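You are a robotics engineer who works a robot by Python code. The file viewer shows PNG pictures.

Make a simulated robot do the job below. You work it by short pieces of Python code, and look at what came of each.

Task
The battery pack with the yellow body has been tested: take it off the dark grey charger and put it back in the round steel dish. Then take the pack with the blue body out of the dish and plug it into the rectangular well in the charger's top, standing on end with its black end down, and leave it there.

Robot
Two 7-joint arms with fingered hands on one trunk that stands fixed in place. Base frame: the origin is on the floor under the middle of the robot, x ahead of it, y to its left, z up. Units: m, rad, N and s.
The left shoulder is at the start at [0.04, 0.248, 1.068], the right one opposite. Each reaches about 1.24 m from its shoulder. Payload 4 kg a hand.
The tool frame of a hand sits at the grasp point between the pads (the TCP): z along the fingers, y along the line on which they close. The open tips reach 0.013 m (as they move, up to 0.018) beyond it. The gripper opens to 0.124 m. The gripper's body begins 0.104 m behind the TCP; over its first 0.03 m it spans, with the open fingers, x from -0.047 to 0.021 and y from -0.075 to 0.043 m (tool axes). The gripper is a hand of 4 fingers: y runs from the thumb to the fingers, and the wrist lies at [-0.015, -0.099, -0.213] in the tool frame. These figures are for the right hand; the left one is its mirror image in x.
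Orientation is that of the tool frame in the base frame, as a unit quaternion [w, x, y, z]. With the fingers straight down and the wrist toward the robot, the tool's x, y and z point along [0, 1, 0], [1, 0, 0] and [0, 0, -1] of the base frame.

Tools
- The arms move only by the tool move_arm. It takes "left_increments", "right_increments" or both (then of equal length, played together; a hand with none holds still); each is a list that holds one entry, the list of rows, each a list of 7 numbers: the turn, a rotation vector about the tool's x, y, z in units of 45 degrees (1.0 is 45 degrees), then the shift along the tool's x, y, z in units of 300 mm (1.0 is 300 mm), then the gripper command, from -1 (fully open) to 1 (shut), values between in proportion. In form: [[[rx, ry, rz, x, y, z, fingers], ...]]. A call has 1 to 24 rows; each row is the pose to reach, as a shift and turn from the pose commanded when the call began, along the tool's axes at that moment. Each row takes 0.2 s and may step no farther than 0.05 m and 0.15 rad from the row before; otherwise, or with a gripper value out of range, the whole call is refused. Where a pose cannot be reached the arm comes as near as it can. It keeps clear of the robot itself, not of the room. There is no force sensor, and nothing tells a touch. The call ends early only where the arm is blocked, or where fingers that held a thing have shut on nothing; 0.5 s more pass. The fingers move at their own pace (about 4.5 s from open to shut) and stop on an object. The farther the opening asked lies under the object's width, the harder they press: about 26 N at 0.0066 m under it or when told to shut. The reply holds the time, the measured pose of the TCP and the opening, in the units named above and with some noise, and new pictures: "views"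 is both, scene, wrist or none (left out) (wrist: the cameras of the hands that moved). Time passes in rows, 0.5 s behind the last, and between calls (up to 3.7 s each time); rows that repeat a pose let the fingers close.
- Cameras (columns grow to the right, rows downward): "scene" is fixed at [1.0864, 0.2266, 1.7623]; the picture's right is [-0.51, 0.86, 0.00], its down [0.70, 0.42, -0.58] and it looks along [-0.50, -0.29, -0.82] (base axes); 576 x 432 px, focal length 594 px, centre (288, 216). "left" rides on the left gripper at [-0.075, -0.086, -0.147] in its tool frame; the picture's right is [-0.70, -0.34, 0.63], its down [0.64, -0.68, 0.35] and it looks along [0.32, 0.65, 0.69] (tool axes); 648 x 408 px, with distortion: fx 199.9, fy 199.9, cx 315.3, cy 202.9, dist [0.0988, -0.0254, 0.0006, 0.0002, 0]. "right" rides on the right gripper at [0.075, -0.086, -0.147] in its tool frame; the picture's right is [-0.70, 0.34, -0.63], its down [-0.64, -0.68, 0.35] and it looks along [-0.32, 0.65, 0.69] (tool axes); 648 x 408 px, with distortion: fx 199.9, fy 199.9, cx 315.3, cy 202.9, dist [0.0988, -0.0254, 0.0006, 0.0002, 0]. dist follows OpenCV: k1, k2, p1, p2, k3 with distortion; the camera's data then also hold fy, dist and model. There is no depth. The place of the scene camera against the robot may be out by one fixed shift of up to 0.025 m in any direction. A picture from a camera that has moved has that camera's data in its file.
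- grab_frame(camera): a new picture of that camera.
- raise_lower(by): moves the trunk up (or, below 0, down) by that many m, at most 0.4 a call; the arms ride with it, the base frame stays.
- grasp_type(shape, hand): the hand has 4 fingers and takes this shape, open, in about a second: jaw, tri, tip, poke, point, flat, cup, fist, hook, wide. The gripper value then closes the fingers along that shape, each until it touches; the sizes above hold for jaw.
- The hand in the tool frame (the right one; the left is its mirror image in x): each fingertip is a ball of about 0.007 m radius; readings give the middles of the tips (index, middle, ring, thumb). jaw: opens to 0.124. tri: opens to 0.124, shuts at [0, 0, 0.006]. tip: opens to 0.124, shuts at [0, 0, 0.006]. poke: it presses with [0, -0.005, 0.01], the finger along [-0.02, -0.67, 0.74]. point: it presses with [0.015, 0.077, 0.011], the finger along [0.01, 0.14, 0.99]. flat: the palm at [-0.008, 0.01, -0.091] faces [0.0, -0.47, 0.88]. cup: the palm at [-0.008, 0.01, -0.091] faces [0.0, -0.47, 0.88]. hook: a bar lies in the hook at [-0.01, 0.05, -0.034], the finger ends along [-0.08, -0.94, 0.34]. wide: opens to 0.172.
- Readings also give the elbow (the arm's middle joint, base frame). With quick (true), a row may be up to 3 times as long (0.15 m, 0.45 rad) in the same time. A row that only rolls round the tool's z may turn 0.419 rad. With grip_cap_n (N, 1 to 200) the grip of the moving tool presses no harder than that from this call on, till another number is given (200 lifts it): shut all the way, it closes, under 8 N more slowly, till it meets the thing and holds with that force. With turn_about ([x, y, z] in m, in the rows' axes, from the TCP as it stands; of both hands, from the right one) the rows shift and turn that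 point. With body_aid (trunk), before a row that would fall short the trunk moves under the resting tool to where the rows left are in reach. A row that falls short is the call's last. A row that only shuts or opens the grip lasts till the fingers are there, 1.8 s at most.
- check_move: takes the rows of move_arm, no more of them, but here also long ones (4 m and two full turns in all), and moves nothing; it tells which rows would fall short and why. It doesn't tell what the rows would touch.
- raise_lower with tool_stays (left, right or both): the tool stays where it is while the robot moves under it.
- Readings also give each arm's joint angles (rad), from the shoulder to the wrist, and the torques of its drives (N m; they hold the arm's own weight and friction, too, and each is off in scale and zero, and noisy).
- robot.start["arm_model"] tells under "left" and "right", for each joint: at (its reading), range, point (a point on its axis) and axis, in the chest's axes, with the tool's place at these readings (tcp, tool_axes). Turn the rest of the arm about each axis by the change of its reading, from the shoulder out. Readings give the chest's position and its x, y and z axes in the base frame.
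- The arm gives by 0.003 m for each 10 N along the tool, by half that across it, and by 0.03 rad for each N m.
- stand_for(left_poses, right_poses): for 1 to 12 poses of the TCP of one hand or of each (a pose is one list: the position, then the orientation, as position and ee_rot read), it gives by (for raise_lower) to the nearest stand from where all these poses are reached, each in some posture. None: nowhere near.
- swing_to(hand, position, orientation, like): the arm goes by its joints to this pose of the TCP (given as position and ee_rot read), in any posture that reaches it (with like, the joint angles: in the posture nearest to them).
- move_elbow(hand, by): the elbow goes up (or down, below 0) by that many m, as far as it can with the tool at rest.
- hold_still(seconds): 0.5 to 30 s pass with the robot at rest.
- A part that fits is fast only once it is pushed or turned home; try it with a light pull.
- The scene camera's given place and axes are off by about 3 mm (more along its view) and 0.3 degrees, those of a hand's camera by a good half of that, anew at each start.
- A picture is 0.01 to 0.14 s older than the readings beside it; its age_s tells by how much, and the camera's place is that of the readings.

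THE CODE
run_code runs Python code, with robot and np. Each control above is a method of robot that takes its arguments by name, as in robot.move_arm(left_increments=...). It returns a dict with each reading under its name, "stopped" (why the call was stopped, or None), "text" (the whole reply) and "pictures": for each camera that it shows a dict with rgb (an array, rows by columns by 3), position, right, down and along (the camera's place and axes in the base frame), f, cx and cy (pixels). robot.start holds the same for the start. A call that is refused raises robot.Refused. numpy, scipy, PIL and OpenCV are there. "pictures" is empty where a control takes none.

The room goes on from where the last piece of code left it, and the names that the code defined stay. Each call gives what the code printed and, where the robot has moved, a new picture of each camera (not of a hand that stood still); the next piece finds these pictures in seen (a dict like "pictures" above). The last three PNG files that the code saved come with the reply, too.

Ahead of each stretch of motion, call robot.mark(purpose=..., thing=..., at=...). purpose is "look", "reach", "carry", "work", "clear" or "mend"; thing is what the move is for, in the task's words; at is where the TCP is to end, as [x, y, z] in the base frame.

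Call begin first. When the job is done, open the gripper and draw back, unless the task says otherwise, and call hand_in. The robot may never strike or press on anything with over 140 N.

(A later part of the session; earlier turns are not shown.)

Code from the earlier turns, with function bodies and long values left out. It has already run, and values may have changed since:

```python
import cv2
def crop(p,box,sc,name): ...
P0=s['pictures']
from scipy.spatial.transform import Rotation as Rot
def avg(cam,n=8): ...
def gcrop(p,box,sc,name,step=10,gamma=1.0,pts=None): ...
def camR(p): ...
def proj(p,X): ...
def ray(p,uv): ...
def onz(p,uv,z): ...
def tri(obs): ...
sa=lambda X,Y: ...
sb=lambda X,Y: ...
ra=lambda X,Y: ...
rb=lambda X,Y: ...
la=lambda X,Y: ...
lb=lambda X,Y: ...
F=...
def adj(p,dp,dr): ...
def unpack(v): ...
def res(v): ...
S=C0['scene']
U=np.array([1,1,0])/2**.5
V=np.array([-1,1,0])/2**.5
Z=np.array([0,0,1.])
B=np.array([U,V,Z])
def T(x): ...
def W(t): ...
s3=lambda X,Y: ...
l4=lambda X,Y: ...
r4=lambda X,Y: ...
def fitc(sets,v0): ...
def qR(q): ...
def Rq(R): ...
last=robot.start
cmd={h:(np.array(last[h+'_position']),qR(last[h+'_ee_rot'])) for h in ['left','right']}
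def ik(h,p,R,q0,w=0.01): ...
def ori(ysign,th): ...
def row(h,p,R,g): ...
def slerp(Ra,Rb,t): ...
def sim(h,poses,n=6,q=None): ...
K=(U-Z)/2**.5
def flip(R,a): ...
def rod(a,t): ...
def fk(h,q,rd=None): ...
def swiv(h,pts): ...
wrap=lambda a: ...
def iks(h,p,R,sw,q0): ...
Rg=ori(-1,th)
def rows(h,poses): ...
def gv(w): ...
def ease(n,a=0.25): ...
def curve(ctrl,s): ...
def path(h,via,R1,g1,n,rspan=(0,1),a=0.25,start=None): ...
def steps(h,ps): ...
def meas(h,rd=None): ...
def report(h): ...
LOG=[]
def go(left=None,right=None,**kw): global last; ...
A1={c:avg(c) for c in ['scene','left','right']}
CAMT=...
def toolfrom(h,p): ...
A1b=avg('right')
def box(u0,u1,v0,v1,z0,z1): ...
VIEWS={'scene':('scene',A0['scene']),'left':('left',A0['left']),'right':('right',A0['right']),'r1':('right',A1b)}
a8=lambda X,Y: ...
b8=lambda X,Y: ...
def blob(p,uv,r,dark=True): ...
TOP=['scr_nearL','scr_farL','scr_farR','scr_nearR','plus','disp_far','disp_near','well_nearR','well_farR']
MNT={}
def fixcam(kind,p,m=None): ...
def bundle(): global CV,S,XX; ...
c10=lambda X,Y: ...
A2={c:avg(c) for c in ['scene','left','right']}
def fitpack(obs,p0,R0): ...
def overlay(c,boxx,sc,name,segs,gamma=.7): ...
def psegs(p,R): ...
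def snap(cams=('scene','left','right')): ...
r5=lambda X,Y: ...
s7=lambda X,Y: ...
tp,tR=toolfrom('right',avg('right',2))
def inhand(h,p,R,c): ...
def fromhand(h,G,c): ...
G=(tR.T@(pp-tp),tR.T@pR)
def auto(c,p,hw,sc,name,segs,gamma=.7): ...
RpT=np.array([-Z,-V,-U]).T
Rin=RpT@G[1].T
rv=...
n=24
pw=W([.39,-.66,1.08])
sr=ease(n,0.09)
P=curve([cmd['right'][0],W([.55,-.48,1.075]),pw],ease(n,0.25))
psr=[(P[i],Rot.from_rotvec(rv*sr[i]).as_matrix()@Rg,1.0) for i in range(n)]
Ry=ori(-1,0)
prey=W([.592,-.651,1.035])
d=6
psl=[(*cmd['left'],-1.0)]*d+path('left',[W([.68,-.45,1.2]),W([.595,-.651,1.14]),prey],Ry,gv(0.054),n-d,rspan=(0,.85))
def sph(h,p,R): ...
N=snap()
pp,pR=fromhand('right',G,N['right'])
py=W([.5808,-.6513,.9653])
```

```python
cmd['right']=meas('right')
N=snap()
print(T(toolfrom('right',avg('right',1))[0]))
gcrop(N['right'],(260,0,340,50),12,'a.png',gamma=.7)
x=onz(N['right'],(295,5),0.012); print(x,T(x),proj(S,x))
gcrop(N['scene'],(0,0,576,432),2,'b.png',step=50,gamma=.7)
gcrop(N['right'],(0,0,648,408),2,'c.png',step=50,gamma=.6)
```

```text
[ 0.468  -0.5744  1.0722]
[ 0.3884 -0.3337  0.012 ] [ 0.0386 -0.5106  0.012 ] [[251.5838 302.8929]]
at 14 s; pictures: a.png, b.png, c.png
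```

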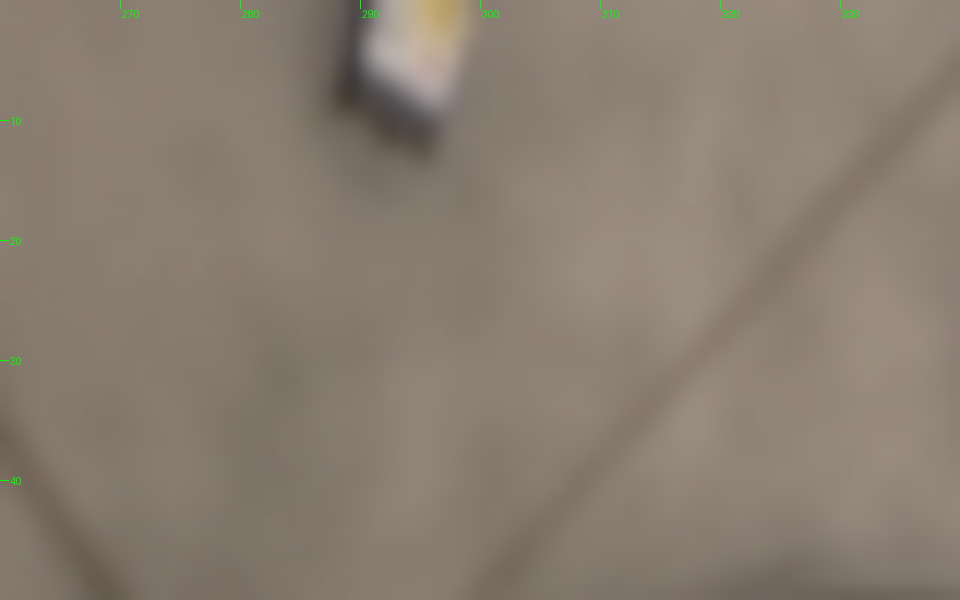

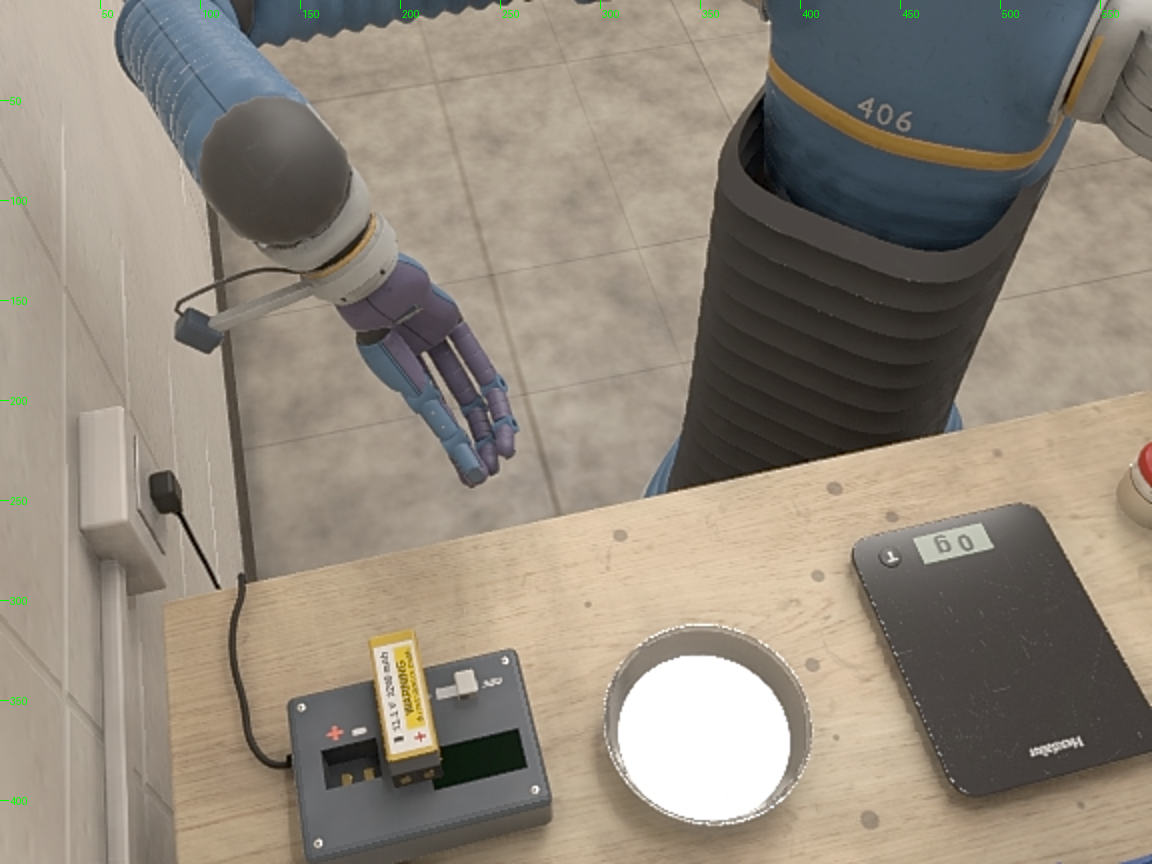

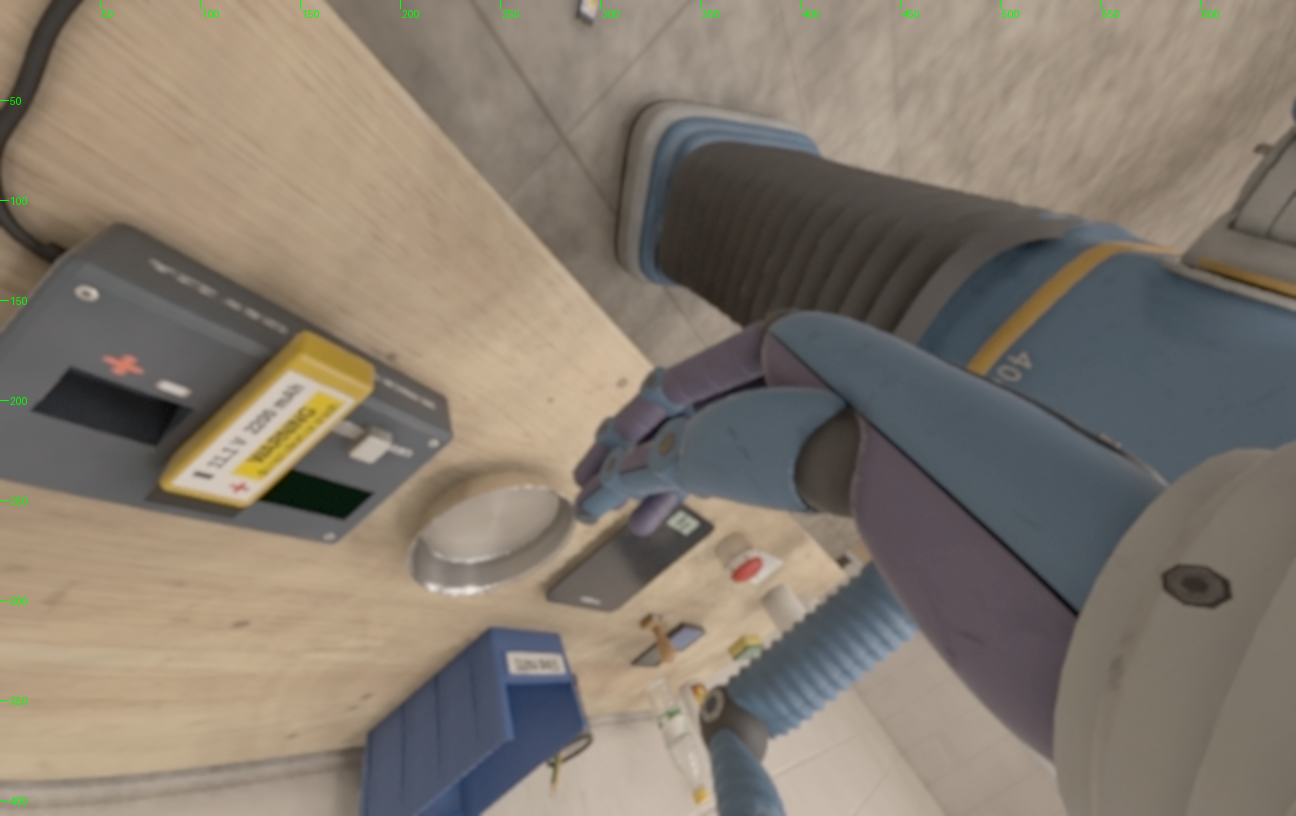

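```python
cs,cr=fixcam('scene',A2['scene']),fixcam('right',A2['right'])
tp,tR=toolfrom('right',A2['right'])
for k,a,b in [('IP',(514,453),(522,546)),('MCP',(516,326),(686,465)),('DIP',(271,551),(600,305)),('PIP',(225,468),(713,203))]:
    x,e=tri([(cs,s7(*a)),(cr,r5(*b))]); xt=tR.T@(x-tp); print(k,xt,'pack',G[1].T@(xt-G[0]),e)
tips=np.array(LOG[1]['right_fingertips'])@tR.T+tp
gcrop(cs,(315,305,390,375),13,'a.png',gamma=.6,pts=proj(cs,tips))
gcrop(cr,(260,170,360,300),8,'b.png',gamma=.55,pts=proj(cr,tips))
tp1,tR1=toolfrom('right',A1b); tips1=np.array(LOG[0]['right_fingertips'])@tR1.T+tp1
gcrop(A1['scene'],(285,235,395,340),9,'c.png',gamma=.6,pts=proj(S,tips1))
for l in LOG[:3]: print(l['text'][-900:]); print('--')
```

```text
IP [ 0.0117 -0.0139 -0.0181] pack [-0.0111  0.0165  0.0291] [[0.4, 0.6], [1.3, 0.0]]
MCP [ 0.015  -0.0133 -0.0582] pack [-0.0221  0.0125  0.0676] [[0.3, 0.6], [1.4, 0.2]]
DIP [ 0.0163  0.0396 -0.0122] pack [ 0.002  -0.0355  0.0225] [[0.4, 0.6], [1.0, 0.1]]
PIP [ 0.0186  0.0485 -0.0419] pack [-0.0053 -0.0469  0.0504] [[0.3, 0.6], [1.0, 0.1]]
0.0048], [0.0257, 0.0704, 0.0], [-0.0002, -0.069, 0.0016]]
left_joint angles: [1.677, 0.836, -0.641, 1.829, 1.197, -2.021, 0.695]
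left_joint torques: [30.38, 3.92, 10.75, 1.53, -0.64, 1.2, 0.49]
left_elbow: [0.4054, 0.62, 1.0814]
right_position: [0.7264, 0.1054, 1.0012]
right_ee_rot: [-0.066, 0.909, 0.377, 0.163]
right_finger_gap: 0.0621
right_shape: jaw
right_fingertips: [[0.0083, 0.0377, 0.0054], [-0.009, 0.0371, 0.0056], [-0.0247, 0.0381, 0.0002], [0.0005, -0.0392, 0.006]]
right_joint angles: [2.005, 0.298, -1.627, 1.829, -1.998, 1.738, -0.764]
right_joint torques: [35.21, -0.39, 15.52, -2.37, -0.66, 0.23, -0.12]
right_elbow: [0.5272, -0.365, 1.2094]
right joints allow a turn about the tool's z of: [4.014, -1.92]
trunk travel left (down, up): [-0.231, 0.247]
chest position: [0.0067, 0.0027, 1.0714]
chest axes: [[0.9884, -0.0004, -0.1516], [0.0, 1.0, -0.0026], [0.1516, 0.0026, 0.9884]]
--
8], [0.0257, 0.0704, 0.0], [-0.0002, -0.069, 0.0016]]
left_joint angles: [1.677, 0.836, -0.641, 1.829, 1.197, -2.021, 0.695]
left_joint torques: [29.74, 3.54, 11.42, 0.03, -0.59, 1.23, 0.51]
left_elbow: [0.4054, 0.62, 1.0814]
right_position: [0.7476, 0.1232, 0.9342]
right_ee_rot: [-0.066, 0.91, 0.376, 0.161]
right_finger_gap: 0.0339
right_shape: jaw
right_fingertips: [[0.0074, 0.0249, 0.0043], [-0.0086, 0.0239, 0.0056], [-0.0249, 0.0221, -0.0002], [-0.0004, -0.0242, 0.0066]]
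right_joint angles: [1.937, 0.258, -1.684, 1.785, -2.073, 1.686, -0.735]
right_joint torques: [35.79, -0.91, 14.87, -2.51, -0.41, 0.49, -0.22]
right_elbow: [0.5434, -0.3447, 1.1756]
right joints allow a turn about the tool's z of: [4.189, -1.92]
trunk travel left (down, up): [-0.231, 0.247]
chest position: [0.0066, 0.0029, 1.0714]
chest axes: [[0.9884, -0.0004, -0.1516], [0.0, 1.0, -0.0028], [0.1516, 0.0027, 0.9884]]
--
048], [0.0257, 0.0704, 0.0], [-0.0002, -0.069, 0.0016]]
left_joint angles: [1.677, 0.836, -0.641, 1.829, 1.197, -2.021, 0.695]
left_joint torques: [30.31, 3.69, 11.62, 0.18, -0.48, 1.26, 0.41]
left_elbow: [0.4054, 0.62, 1.0814]
right_position: [0.7438, 0.1143, 1.0026]
right_ee_rot: [-0.066, 0.91, 0.377, 0.162]
right_finger_gap: 0.0331
right_shape: jaw
right_fingertips: [[0.0074, 0.0249, 0.0043], [-0.0086, 0.0239, 0.0056], [-0.0261, 0.0214, 0.0013], [-0.0004, -0.0242, 0.0066]]
right_joint angles: [2.004, 0.278, -1.628, 1.778, -2.004, 1.724, -0.791]
right_joint torques: [37.34, 0.05, 16.41, -3.92, -1.02, 0.24, -0.15]
right_elbow: [0.5297, -0.3571, 1.2078]
right joints allow a turn about the tool's z of: [4.014, -1.92]
trunk travel left (down, up): [-0.231, 0.247]
chest position: [0.0069, 0.0028, 1.0714]
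chest axes: [[0.9884, -0.0004, -0.1519], [0.0, 1.0, -0.0027], [0.1519, 0.0027, 0.9884]]
--
at 14 s; pictures: a.png, b.png, c.png
```

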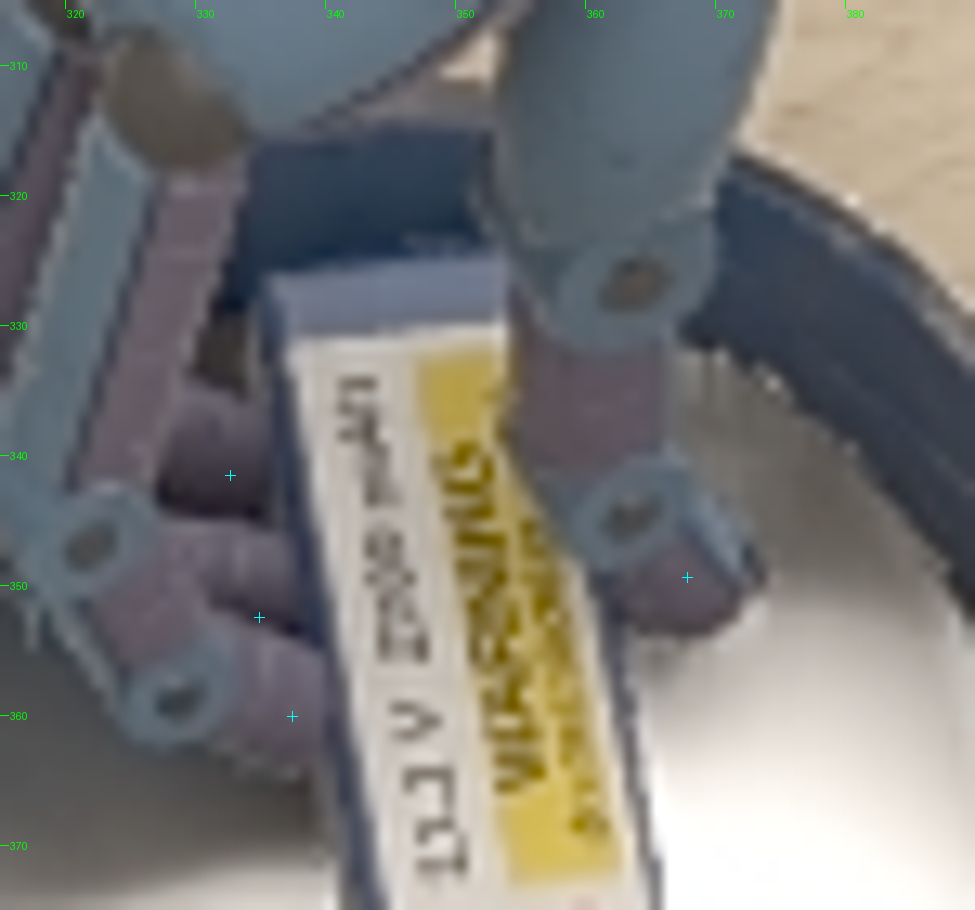

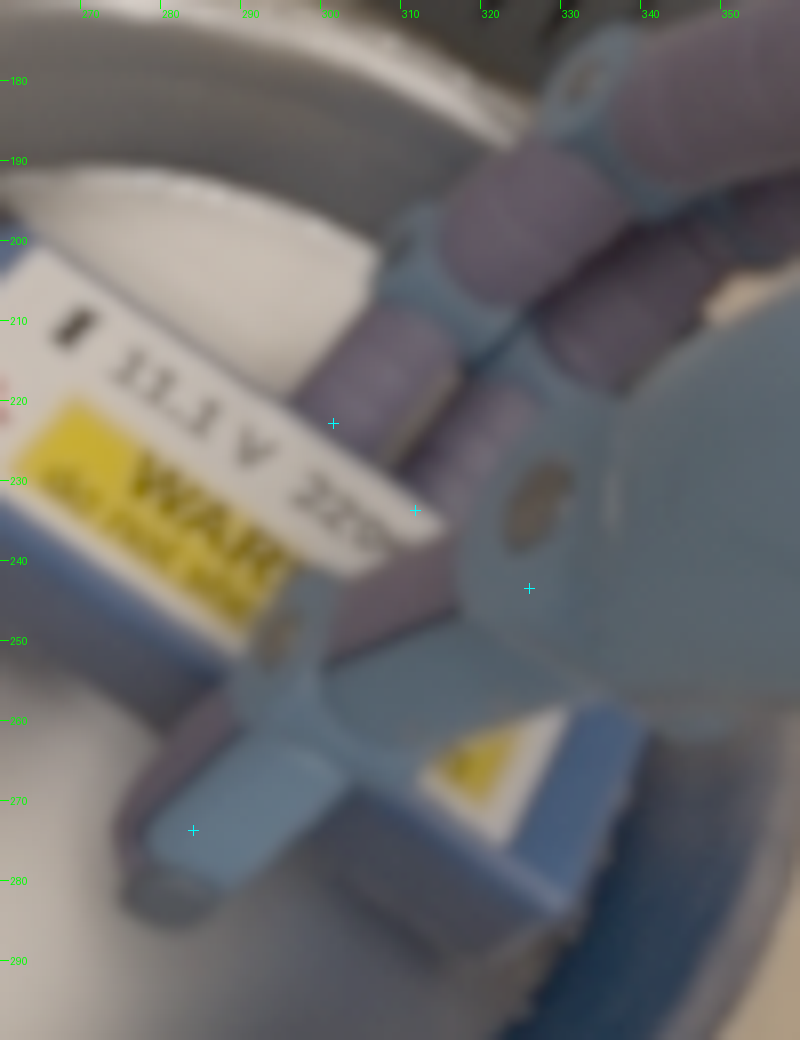

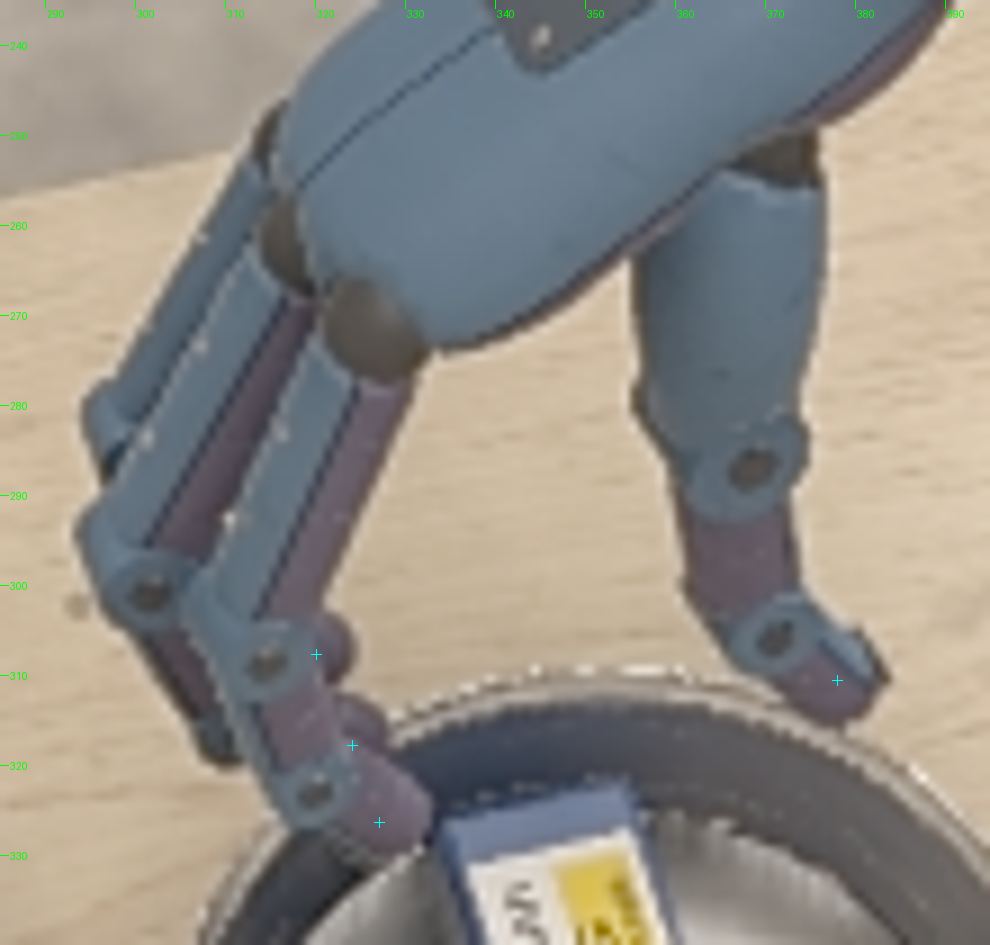

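```python
robot.mark(purpose='reach',thing='the battery pack with the yellow body',at=[float(x) for x in W([.592,-.651,.972])])
last=robot.grasp_type(shape='tri',hand='right'); LOG.append(last); print(last['time_s'],last['stopped']); report('right')
N=snap()
py=W([.5808,-.6513,.9653])
fr=auto(N['right'],W([.59,-.65,.96]),100,5,'a.png',psegs(py,B.T))
cmd['right']=toolfrom('right',avg('right',1)); print(T(cmd['right'][0]))
```

```text
14.7 None
right T [ 0.4682 -0.5718  1.0748] err mm [ 0.1  0.3 -0.2] rot err [-0.0003 -0.0003  0.0049] gap 0.117
  q [1.759, 0.74, -1.225, 1.735, -1.096, 1.541, 0.3] elbow [-0.091 -0.72   1.099]
  tau [33.93, -1.66, 14.89, -1.31, 0.89, -0.23, -0.25]
  tips [[0.0092, 0.0661, 0.0056], [-0.0091, 0.0649, 0.0061], [-0.0243, -0.0109, -0.0627], [0.0, -0.0672, 0.0021]]
  tipsT [[0.4327, -0.557, 1.02], [0.4327, -0.5409, 1.0288], [0.4241, -0.5733, 1.1267], [0.5111, -0.5927, 1.1222]]
a.png (31, 119, 231, 319) 5
[ 0.468  -0.5743  1.0722]
at 16 s; pictures: scene, right, a.png
```

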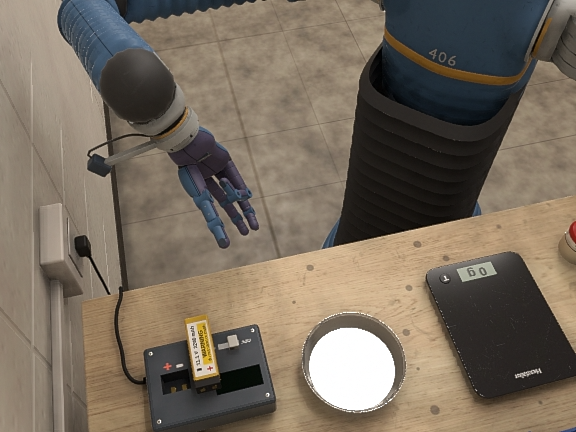

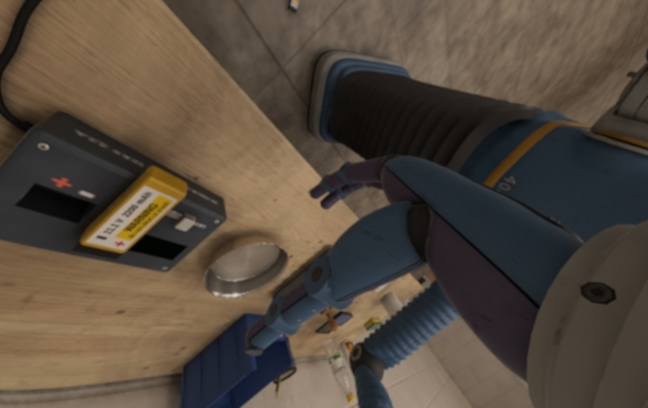

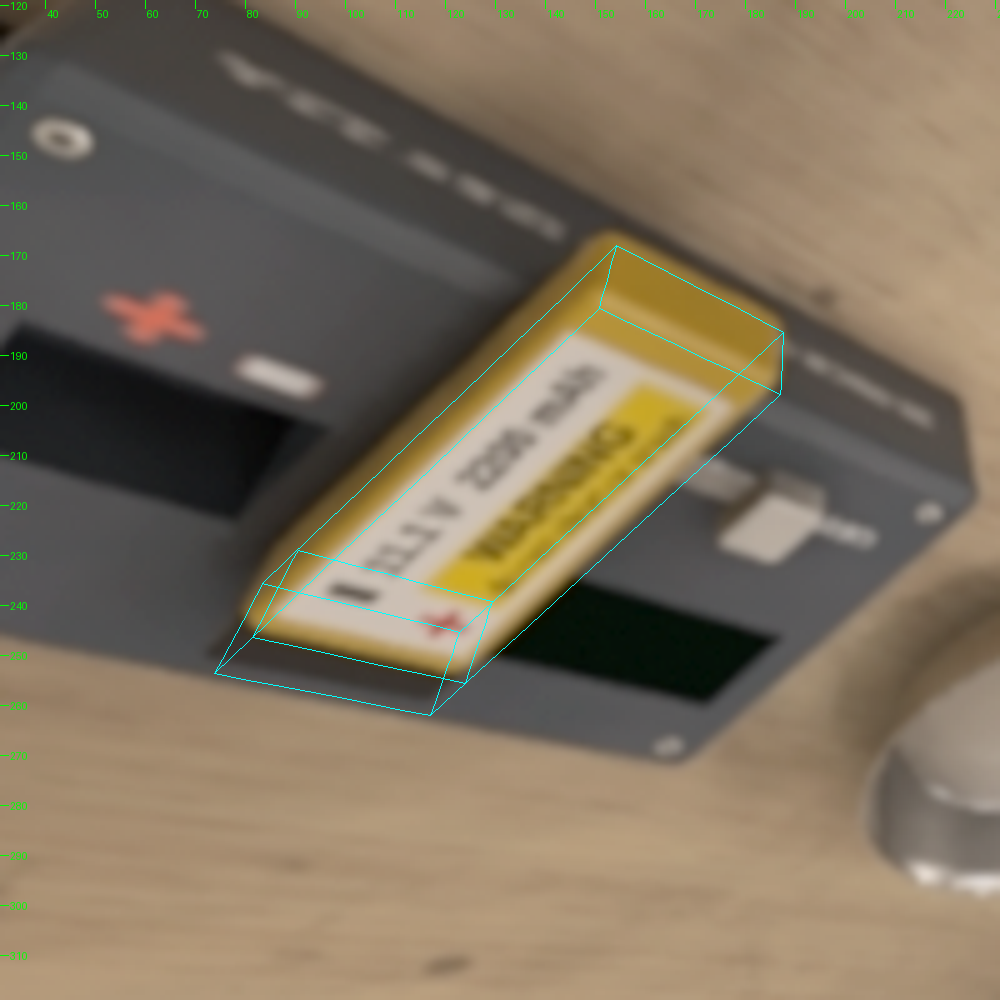

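```python
A4=avg('right')
for rd,p in [(robot.start,P0['right']),(LOG[0],A1b),(LOG[1],A2['right']),(last,A4),(last,seen['right'])]:
    a,R=meas('right',rd); print(R.T@(p['position']-a),Rot.from_matrix(R.T@camR(p)@CAMT['right'][1].T).as_rotvec())
print(robot.grab_frame(camera='right')['text'])
VIEWS['r4']=('right',A4)
for k,q in dict(scr_nearR=(62,138),scr_nearL=(929,513),scr_farL=(668,746),plus=(153,317),disp_far=(708,704),disp_near=(782,637),well_nearR=(20,321),yplus=(444,622),yminus=(354,593),sw=(771,528)).items(): F[k]['r4']=fr(*q)
F['k1']['r4']=blob(A4,(275,200),4); F['k2']['r4']=blob(A4,(311,191),5) if False else (210+706/7,170+151/7)
F['well_nearL']=dict(scene=(155+460/14,355+193/14),r4=fr(334,428)); F['well_farL']=dict(scene=(155+505/14,355+466/14),r4=fr(236,522))
F['y_lnm']=dict(scene=sa(397,205),r4=fr(568,329),left=la(888,163)); F['y_lnp']=dict(scene=sa(531,173),r4=fr(736,404),left=la(903,263))
TOP+=['well_nearL','well_farL']
bundle()
```

```text
[ 0.0734 -0.0863 -0.1463] [0. 0. 0.]
[ 0.075  -0.0861 -0.1455] [ 0.0015 -0.0018  0.0005]
[ 0.0742 -0.0876 -0.147 ] [ 0.0015  0.0043 -0.0036]
[ 0.0766 -0.0847 -0.1463] [ 0.0026  0.0014 -0.0003]
[ 0.0766 -0.0847 -0.1463] [ 0.0025  0.0014 -0.0003]
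taken
27.388872059203187 {'scene': array([-0.0101,  0.0011,  0.0068, -0.0004,  0.0003, -0.0056]), 'left': array([-0.0002,  0.0013,  0.0003,  0.0012,  0.0008,  0.0011]), 'right': array([ 0.001 ,  0.0002,  0.0007,  0.0001,  0.0007, -0.0011])}
[[-0.0001  0.0002 -0.0001 -0.0001  0.     -0.0004]
 [ 0.      0.0001 -0.0001 -0.0002  0.      0.0004]
 [ 0.0005 -0.0001 -0.0004  0.0002 -0.0004 -0.0001]
 [-0.0004 -0.0002  0.0007  0.0004  0.0002  0.0002]]
scr_nearL [ 0.5589 -0.5759  0.9514]
scr_farL [ 0.657  -0.5761  0.9514]
scr_farR [ 0.6571 -0.7241  0.9515]
scr_nearR [ 0.559  -0.7242  0.9516]
plus [ 0.5838 -0.7035  0.952 ]
disp_far [ 0.6397 -0.5778  0.9515]
disp_near [ 0.6116 -0.5782  0.952 ]
well_nearR [ 0.5944 -0.7144  0.9512]
well_farR [ 0.6219 -0.7142  0.9511]
yplus [ 0.6104 -0.645   0.9754]
yminus [ 0.6084 -0.6594  0.9757]
bplus [ 0.6575 -0.4329  0.9376]
bminus [ 0.6554 -0.4475  0.9379]
sw [ 0.5726 -0.6071  0.9622]
k1 [ 0.5043 -0.4986  0.8994]
k2 [ 0.4493 -0.4569  0.8994]
k3 [ 0.5966 -0.3428  0.8994]
k4 [ 0.7193 -0.3451  0.8994]
well_nearL [ 0.5938 -0.6757  0.9515]
well_farL [ 0.6223 -0.6757  0.9514]
y_lnm [ 0.5377 -0.6665  0.9759]
y_lnp [ 0.5374 -0.6381  0.9758]
at 18 s; pictures: none, as the robot has not moved
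```

```python
CAMT['right']=(np.array([.0749,-.0861,-.1466]),Rot.from_rotvec([.0014,.001,-.0008]).as_matrix()@CAMT['right'][1])
a,Ra=toolfrom('right',A4); b,Rb=meas('right'); cmd['right']=((a+b)/2,slerp(Ra,Rb,.5))
def lean(R,phi): return R@Rot.from_rotvec([-np.radians(phi),0,0]).as_matrix()
Ry=lean(ori(-1,0),10); print(B@Ry)
py=W([.5807,-.6518,.9638])
gy=W([.592,-.6518+.002,.952+.0135])-0.0057*Ry[:,2]
prey=gy+0.05*Z
ps=path('right',[W([.585,-.64,1.10]),prey],Ry,gv(0.056),20,a=.15); print(steps('right',ps))
for i in range(1,20,3):
    a=sph('right',*ps[i][:2]); print(i,'minV',round(min(T(x)[1]-r for x,r in a),3),'minz',round(min(x[2]-r for x,r in a[1:]),3))
ck=robot.check_move(right_increments=rows('right',ps))['text']; print(ck)
if ck.startswith('every'):
    go(right=ps)
    N=snap()
    fr=auto(N['right'],py,75,7,'a.png',psegs(py,B.T))
    print(T(toolfrom('right',avg('right',1))[0]))
```

```text
[[ 1.     -0.      0.    ]
 [ 0.     -0.9848 -0.1736]
 [ 0.      0.1736 -0.9848]]
(np.float64(0.01018755668873901), 0.11841018957052801)
1 minV -0.74 minz 1.013
4 minV -0.734 minz 1.022
7 minV -0.712 minz 1.032
10 minV -0.706 minz 1.04
13 minV -0.73 minz 1.041
16 minV -0.742 minz 1.024
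19 minV -0.743 minz 1.001
every row is in reach
right fingertips at the last pose, as now bent (base frame): [[0.932, -0.084, 1.029], [0.919, -0.097, 1.029], [0.844, -0.043, 1.086], [0.829, 0.006, 1.009]]
t 24.9 stopped None chest [0.007, 0.0021, 1.0725]
right T [ 0.5901 -0.65    1.022 ] err mm [-1.9 -1.2  0.9] rot err [ 0.002   0.0019 -0.0029] gap 0.0567
  q [2.203, 0.269, -1.981, 1.459, -1.855, 1.627, -1.25] elbow [ 0.102 -0.601  1.291]
  tau [38.94, 0.29, 14.2, -4.79, -0.53, 0.4, -0.25]
  tips [[0.0082, 0.0341, 0.0047], [-0.009, 0.035, 0.0045], [-0.0231, -0.0112, -0.0671], [0.0008, -0.0358, 0.0056]]
  tipsT [[0.5982, -0.6845, 1.0232], [0.581, -0.6853, 1.0236], [0.5672, -0.6274, 1.0862], [0.591, -0.6157, 1.0103]]
a.png (199, 193, 349, 343) 7
[ 0.5912 -0.6484  1.0212]
at 25 s; pictures: scene, right, a.png
```

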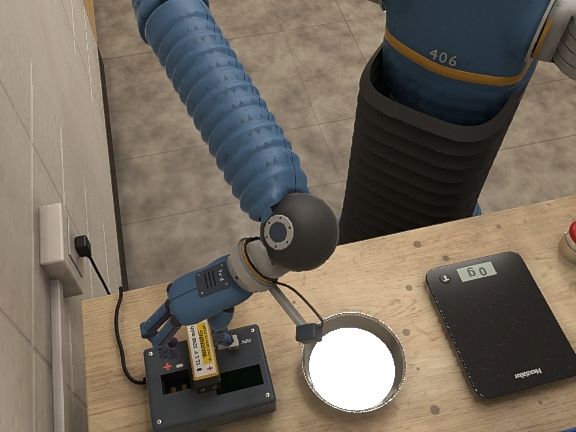

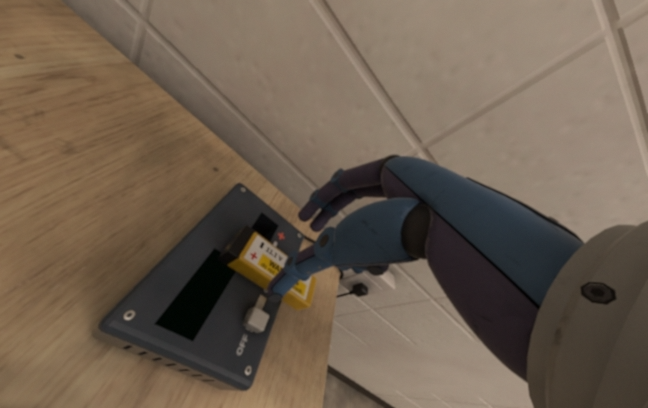

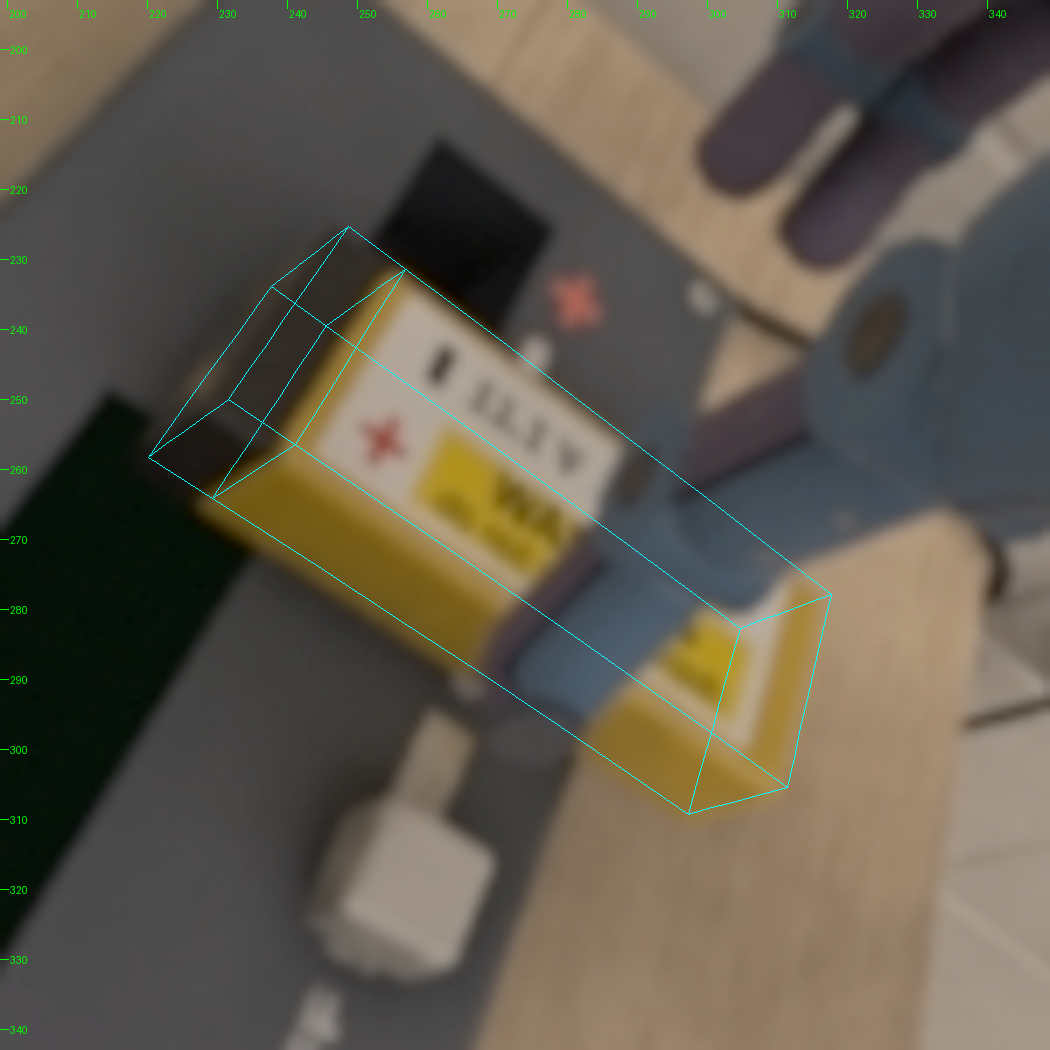

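```python
A5=avg('right'); VIEWS['r5']=('right',A5)
for k,q in dict(scr_nearR=(702,297),plus=(576,302),well_nearR=(552,227),well_farR=(440,137),yplus=(384,440),yminus=(438,367)).items(): F[k]['r5']=fr(*q)
F['scr_farL']['r5']=blob(A5,(129,315),9,False);F['scr_nearL']['r5']=blob(A5,(248,370),7,False);F['scr_farR']['r5']=blob(A5,(243,189),3,False)
gy=gy+W([.004,.0003,0])
go(right=path('right',[gy],Ry,gv(0.050),6)+[(gy,Ry,1.0)],grip_cap_n=4)
A6=snap()
fr=auto(A6['right'],py,75,7,'a.png',psegs(py,B.T)); fs=auto(A6['scene'],py,55,9,'b.png',psegs(py,B.T)); overlay(A6['left'],(480,0,620,110),7,'c.png',psegs(py,B.T))
```

```text
t 27.6 stopped None chest [0.0075, 0.0031, 1.0716]
right T [ 0.5943 -0.6497  0.9714] err mm [-1.7 -1.2  0.3] rot err [ 0.002   0.0019 -0.0029] gap 0.0377
  q [2.162, 0.258, -2.016, 1.47, -1.88, 1.592, -1.199] elbow [ 0.113 -0.606  1.275]
  tau [40.97, -0.64, 12.92, -5.78, -0.86, 0.47, -0.19]
  tips [[0.0085, 0.0256, 0.0049], [-0.0088, 0.0264, 0.0049], [-0.0242, -0.0089, -0.0734], [-0.0003, -0.0257, 0.0075]]
  tipsT [[0.6027, -0.6758, 0.971], [0.5854, -0.6765, 0.9711], [0.5702, -0.6283, 1.0422], [0.594, -0.6257, 0.9596]]
a.png (232, 182, 382, 332) 7
b.png (147, 297, 257, 407) 9
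at 28 s; pictures: scene, right, a.png, b.png, c.png
```

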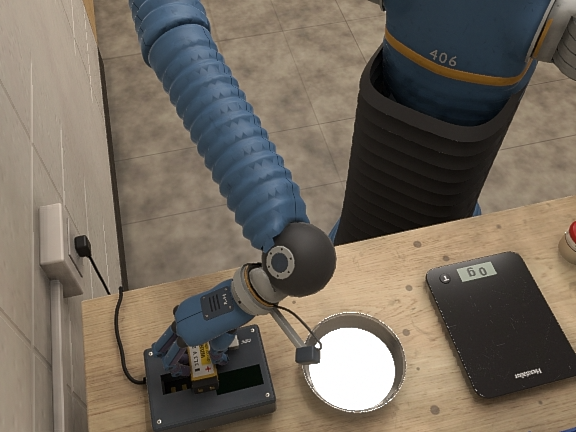

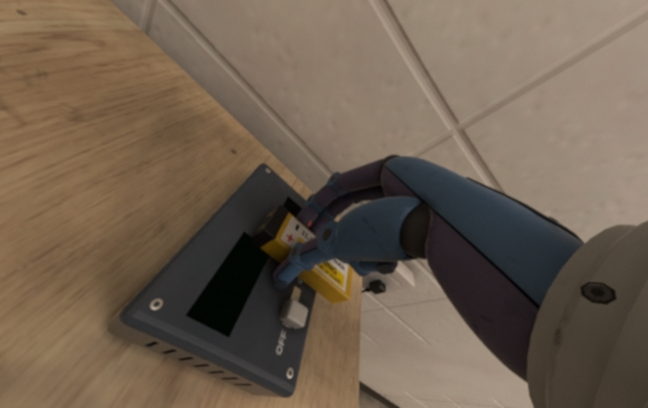

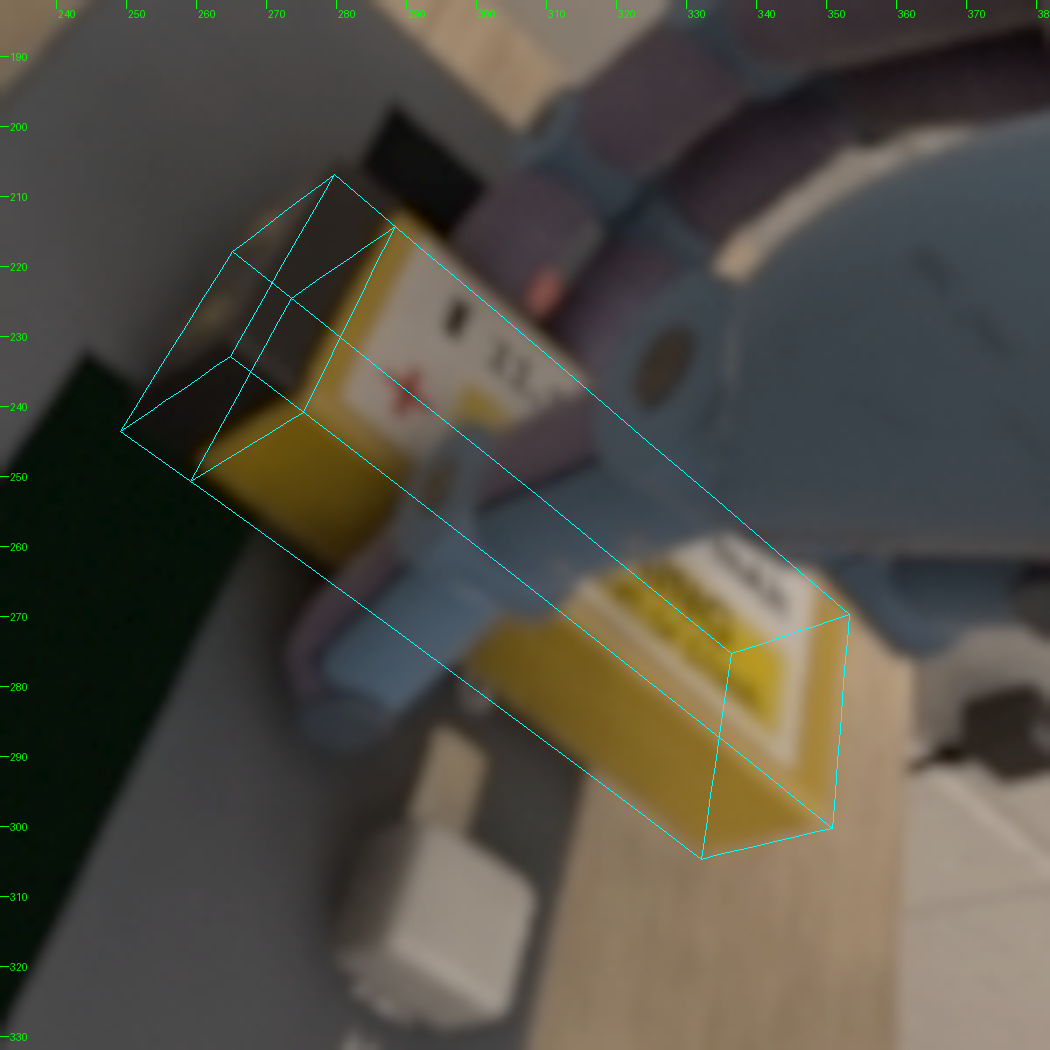

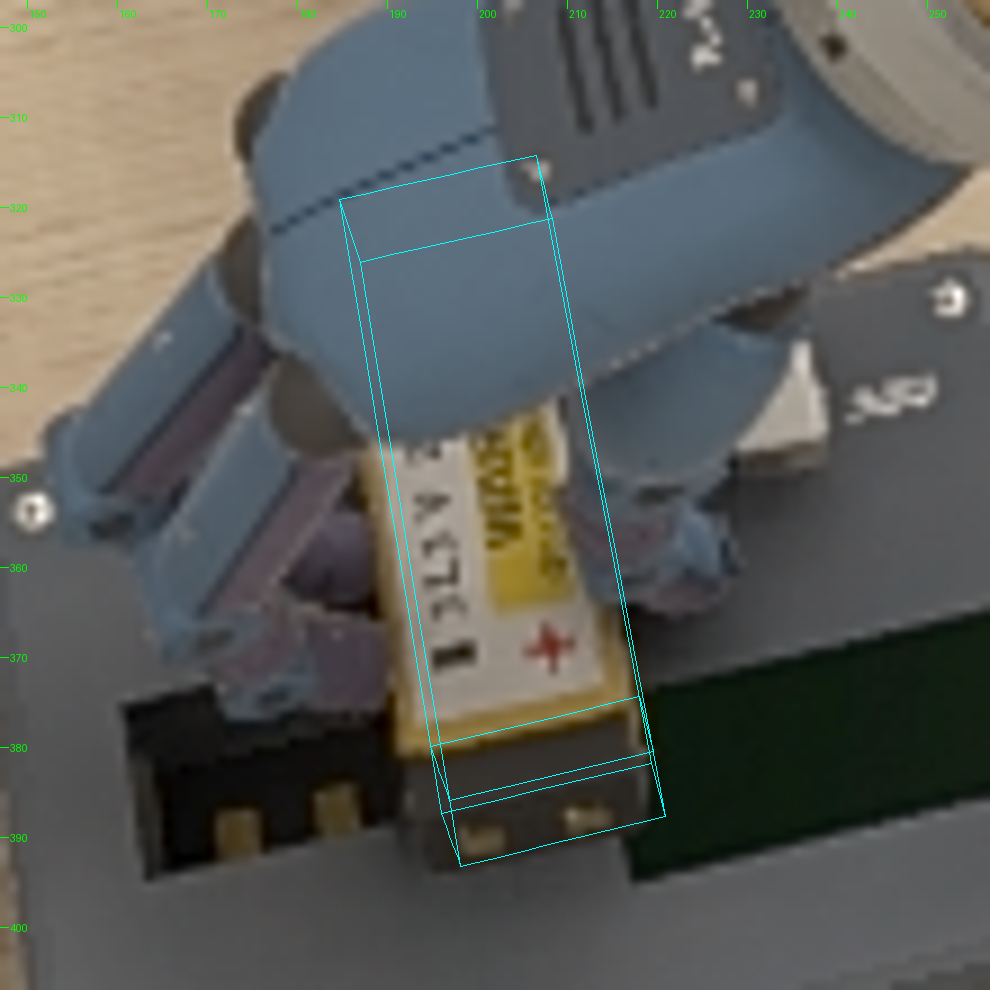

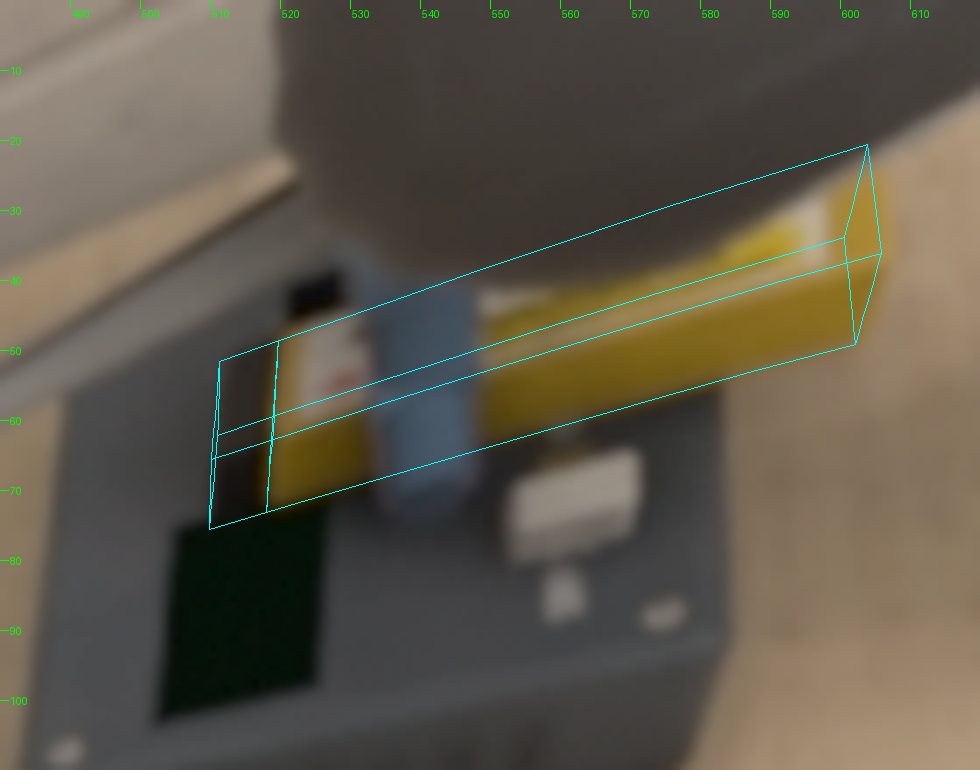

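```python
go(right=[(gy,Ry,1.0)]*3,grip_cap_n=200)
A7=snap()
fr=auto(A7['right'],py,75,7,'a.png',psegs(py,B.T)); fs=auto(A7['scene'],py,55,9,'b.png',psegs(py,B.T)); overlay(A7['left'],(480,0,620,110),7,'c.png',psegs(py,B.T))
def flow(a,b,pts,win=11):
    ga=cv2.cvtColor(a['rgb'],cv2.COLOR_RGB2GRAY); gb=cv2.cvtColor(b['rgb'],cv2.COLOR_RGB2GRAY)
    def nm(g):
        g=np.log(g.astype(np.float32)+10); g=g-cv2.GaussianBlur(g,(0,0),4); return np.clip(128+g*200,0,255).astype(np.uint8)
    p=np.float32(pts); q,st,_=cv2.calcOpticalFlowPyrLK(nm(ga),nm(gb),p,None,winSize=(win,win),maxLevel=1); return (q-p).round(2).tolist()
FP=[(290,238),(297,227),(343,285),(294,251),(327,234),(280,285),(310,200)]
print(np.array(flow(A6['right'],A7['right'],FP)))
```

```text
t 28.4 stopped None chest [0.0073, 0.0031, 1.0717]
right T [ 0.5954 -0.6491  0.9711] err mm [-0.6 -0.6 -0. ] rot err [ 0.0002  0.0026 -0.003 ] gap 0.0335
  q [2.162, 0.257, -2.016, 1.47, -1.88, 1.592, -1.199] elbow [ 0.114 -0.606  1.273]
  tau [38.73, 0.0, 11.53, -5.29, -0.59, 0.44, -0.16]
  tips [[0.0085, 0.0256, 0.0049], [-0.0088, 0.0264, 0.0049], [-0.0238, -0.0062, -0.0793], [0.0001, -0.0206, 0.0078]]
  tipsT [[0.6038, -0.6752, 0.9707], [0.5865, -0.6759, 0.9709], [0.5718, -0.6292, 1.0482], [0.5955, -0.6302, 0.9598]]
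a.png (231, 182, 381, 332) 7
b.png (147, 297, 257, 407) 9
[[ 1.28 -2.31]
 [ 0.56 -1.28]
 [ 0.77 -2.22]
 [ 1.4  -2.46]
 [ 0.94 -1.51]
 [ 1.14 -5.77]
 [-0.17  0.62]]
at 28 s; pictures: scene, right, a.png, b.png, c.png
```

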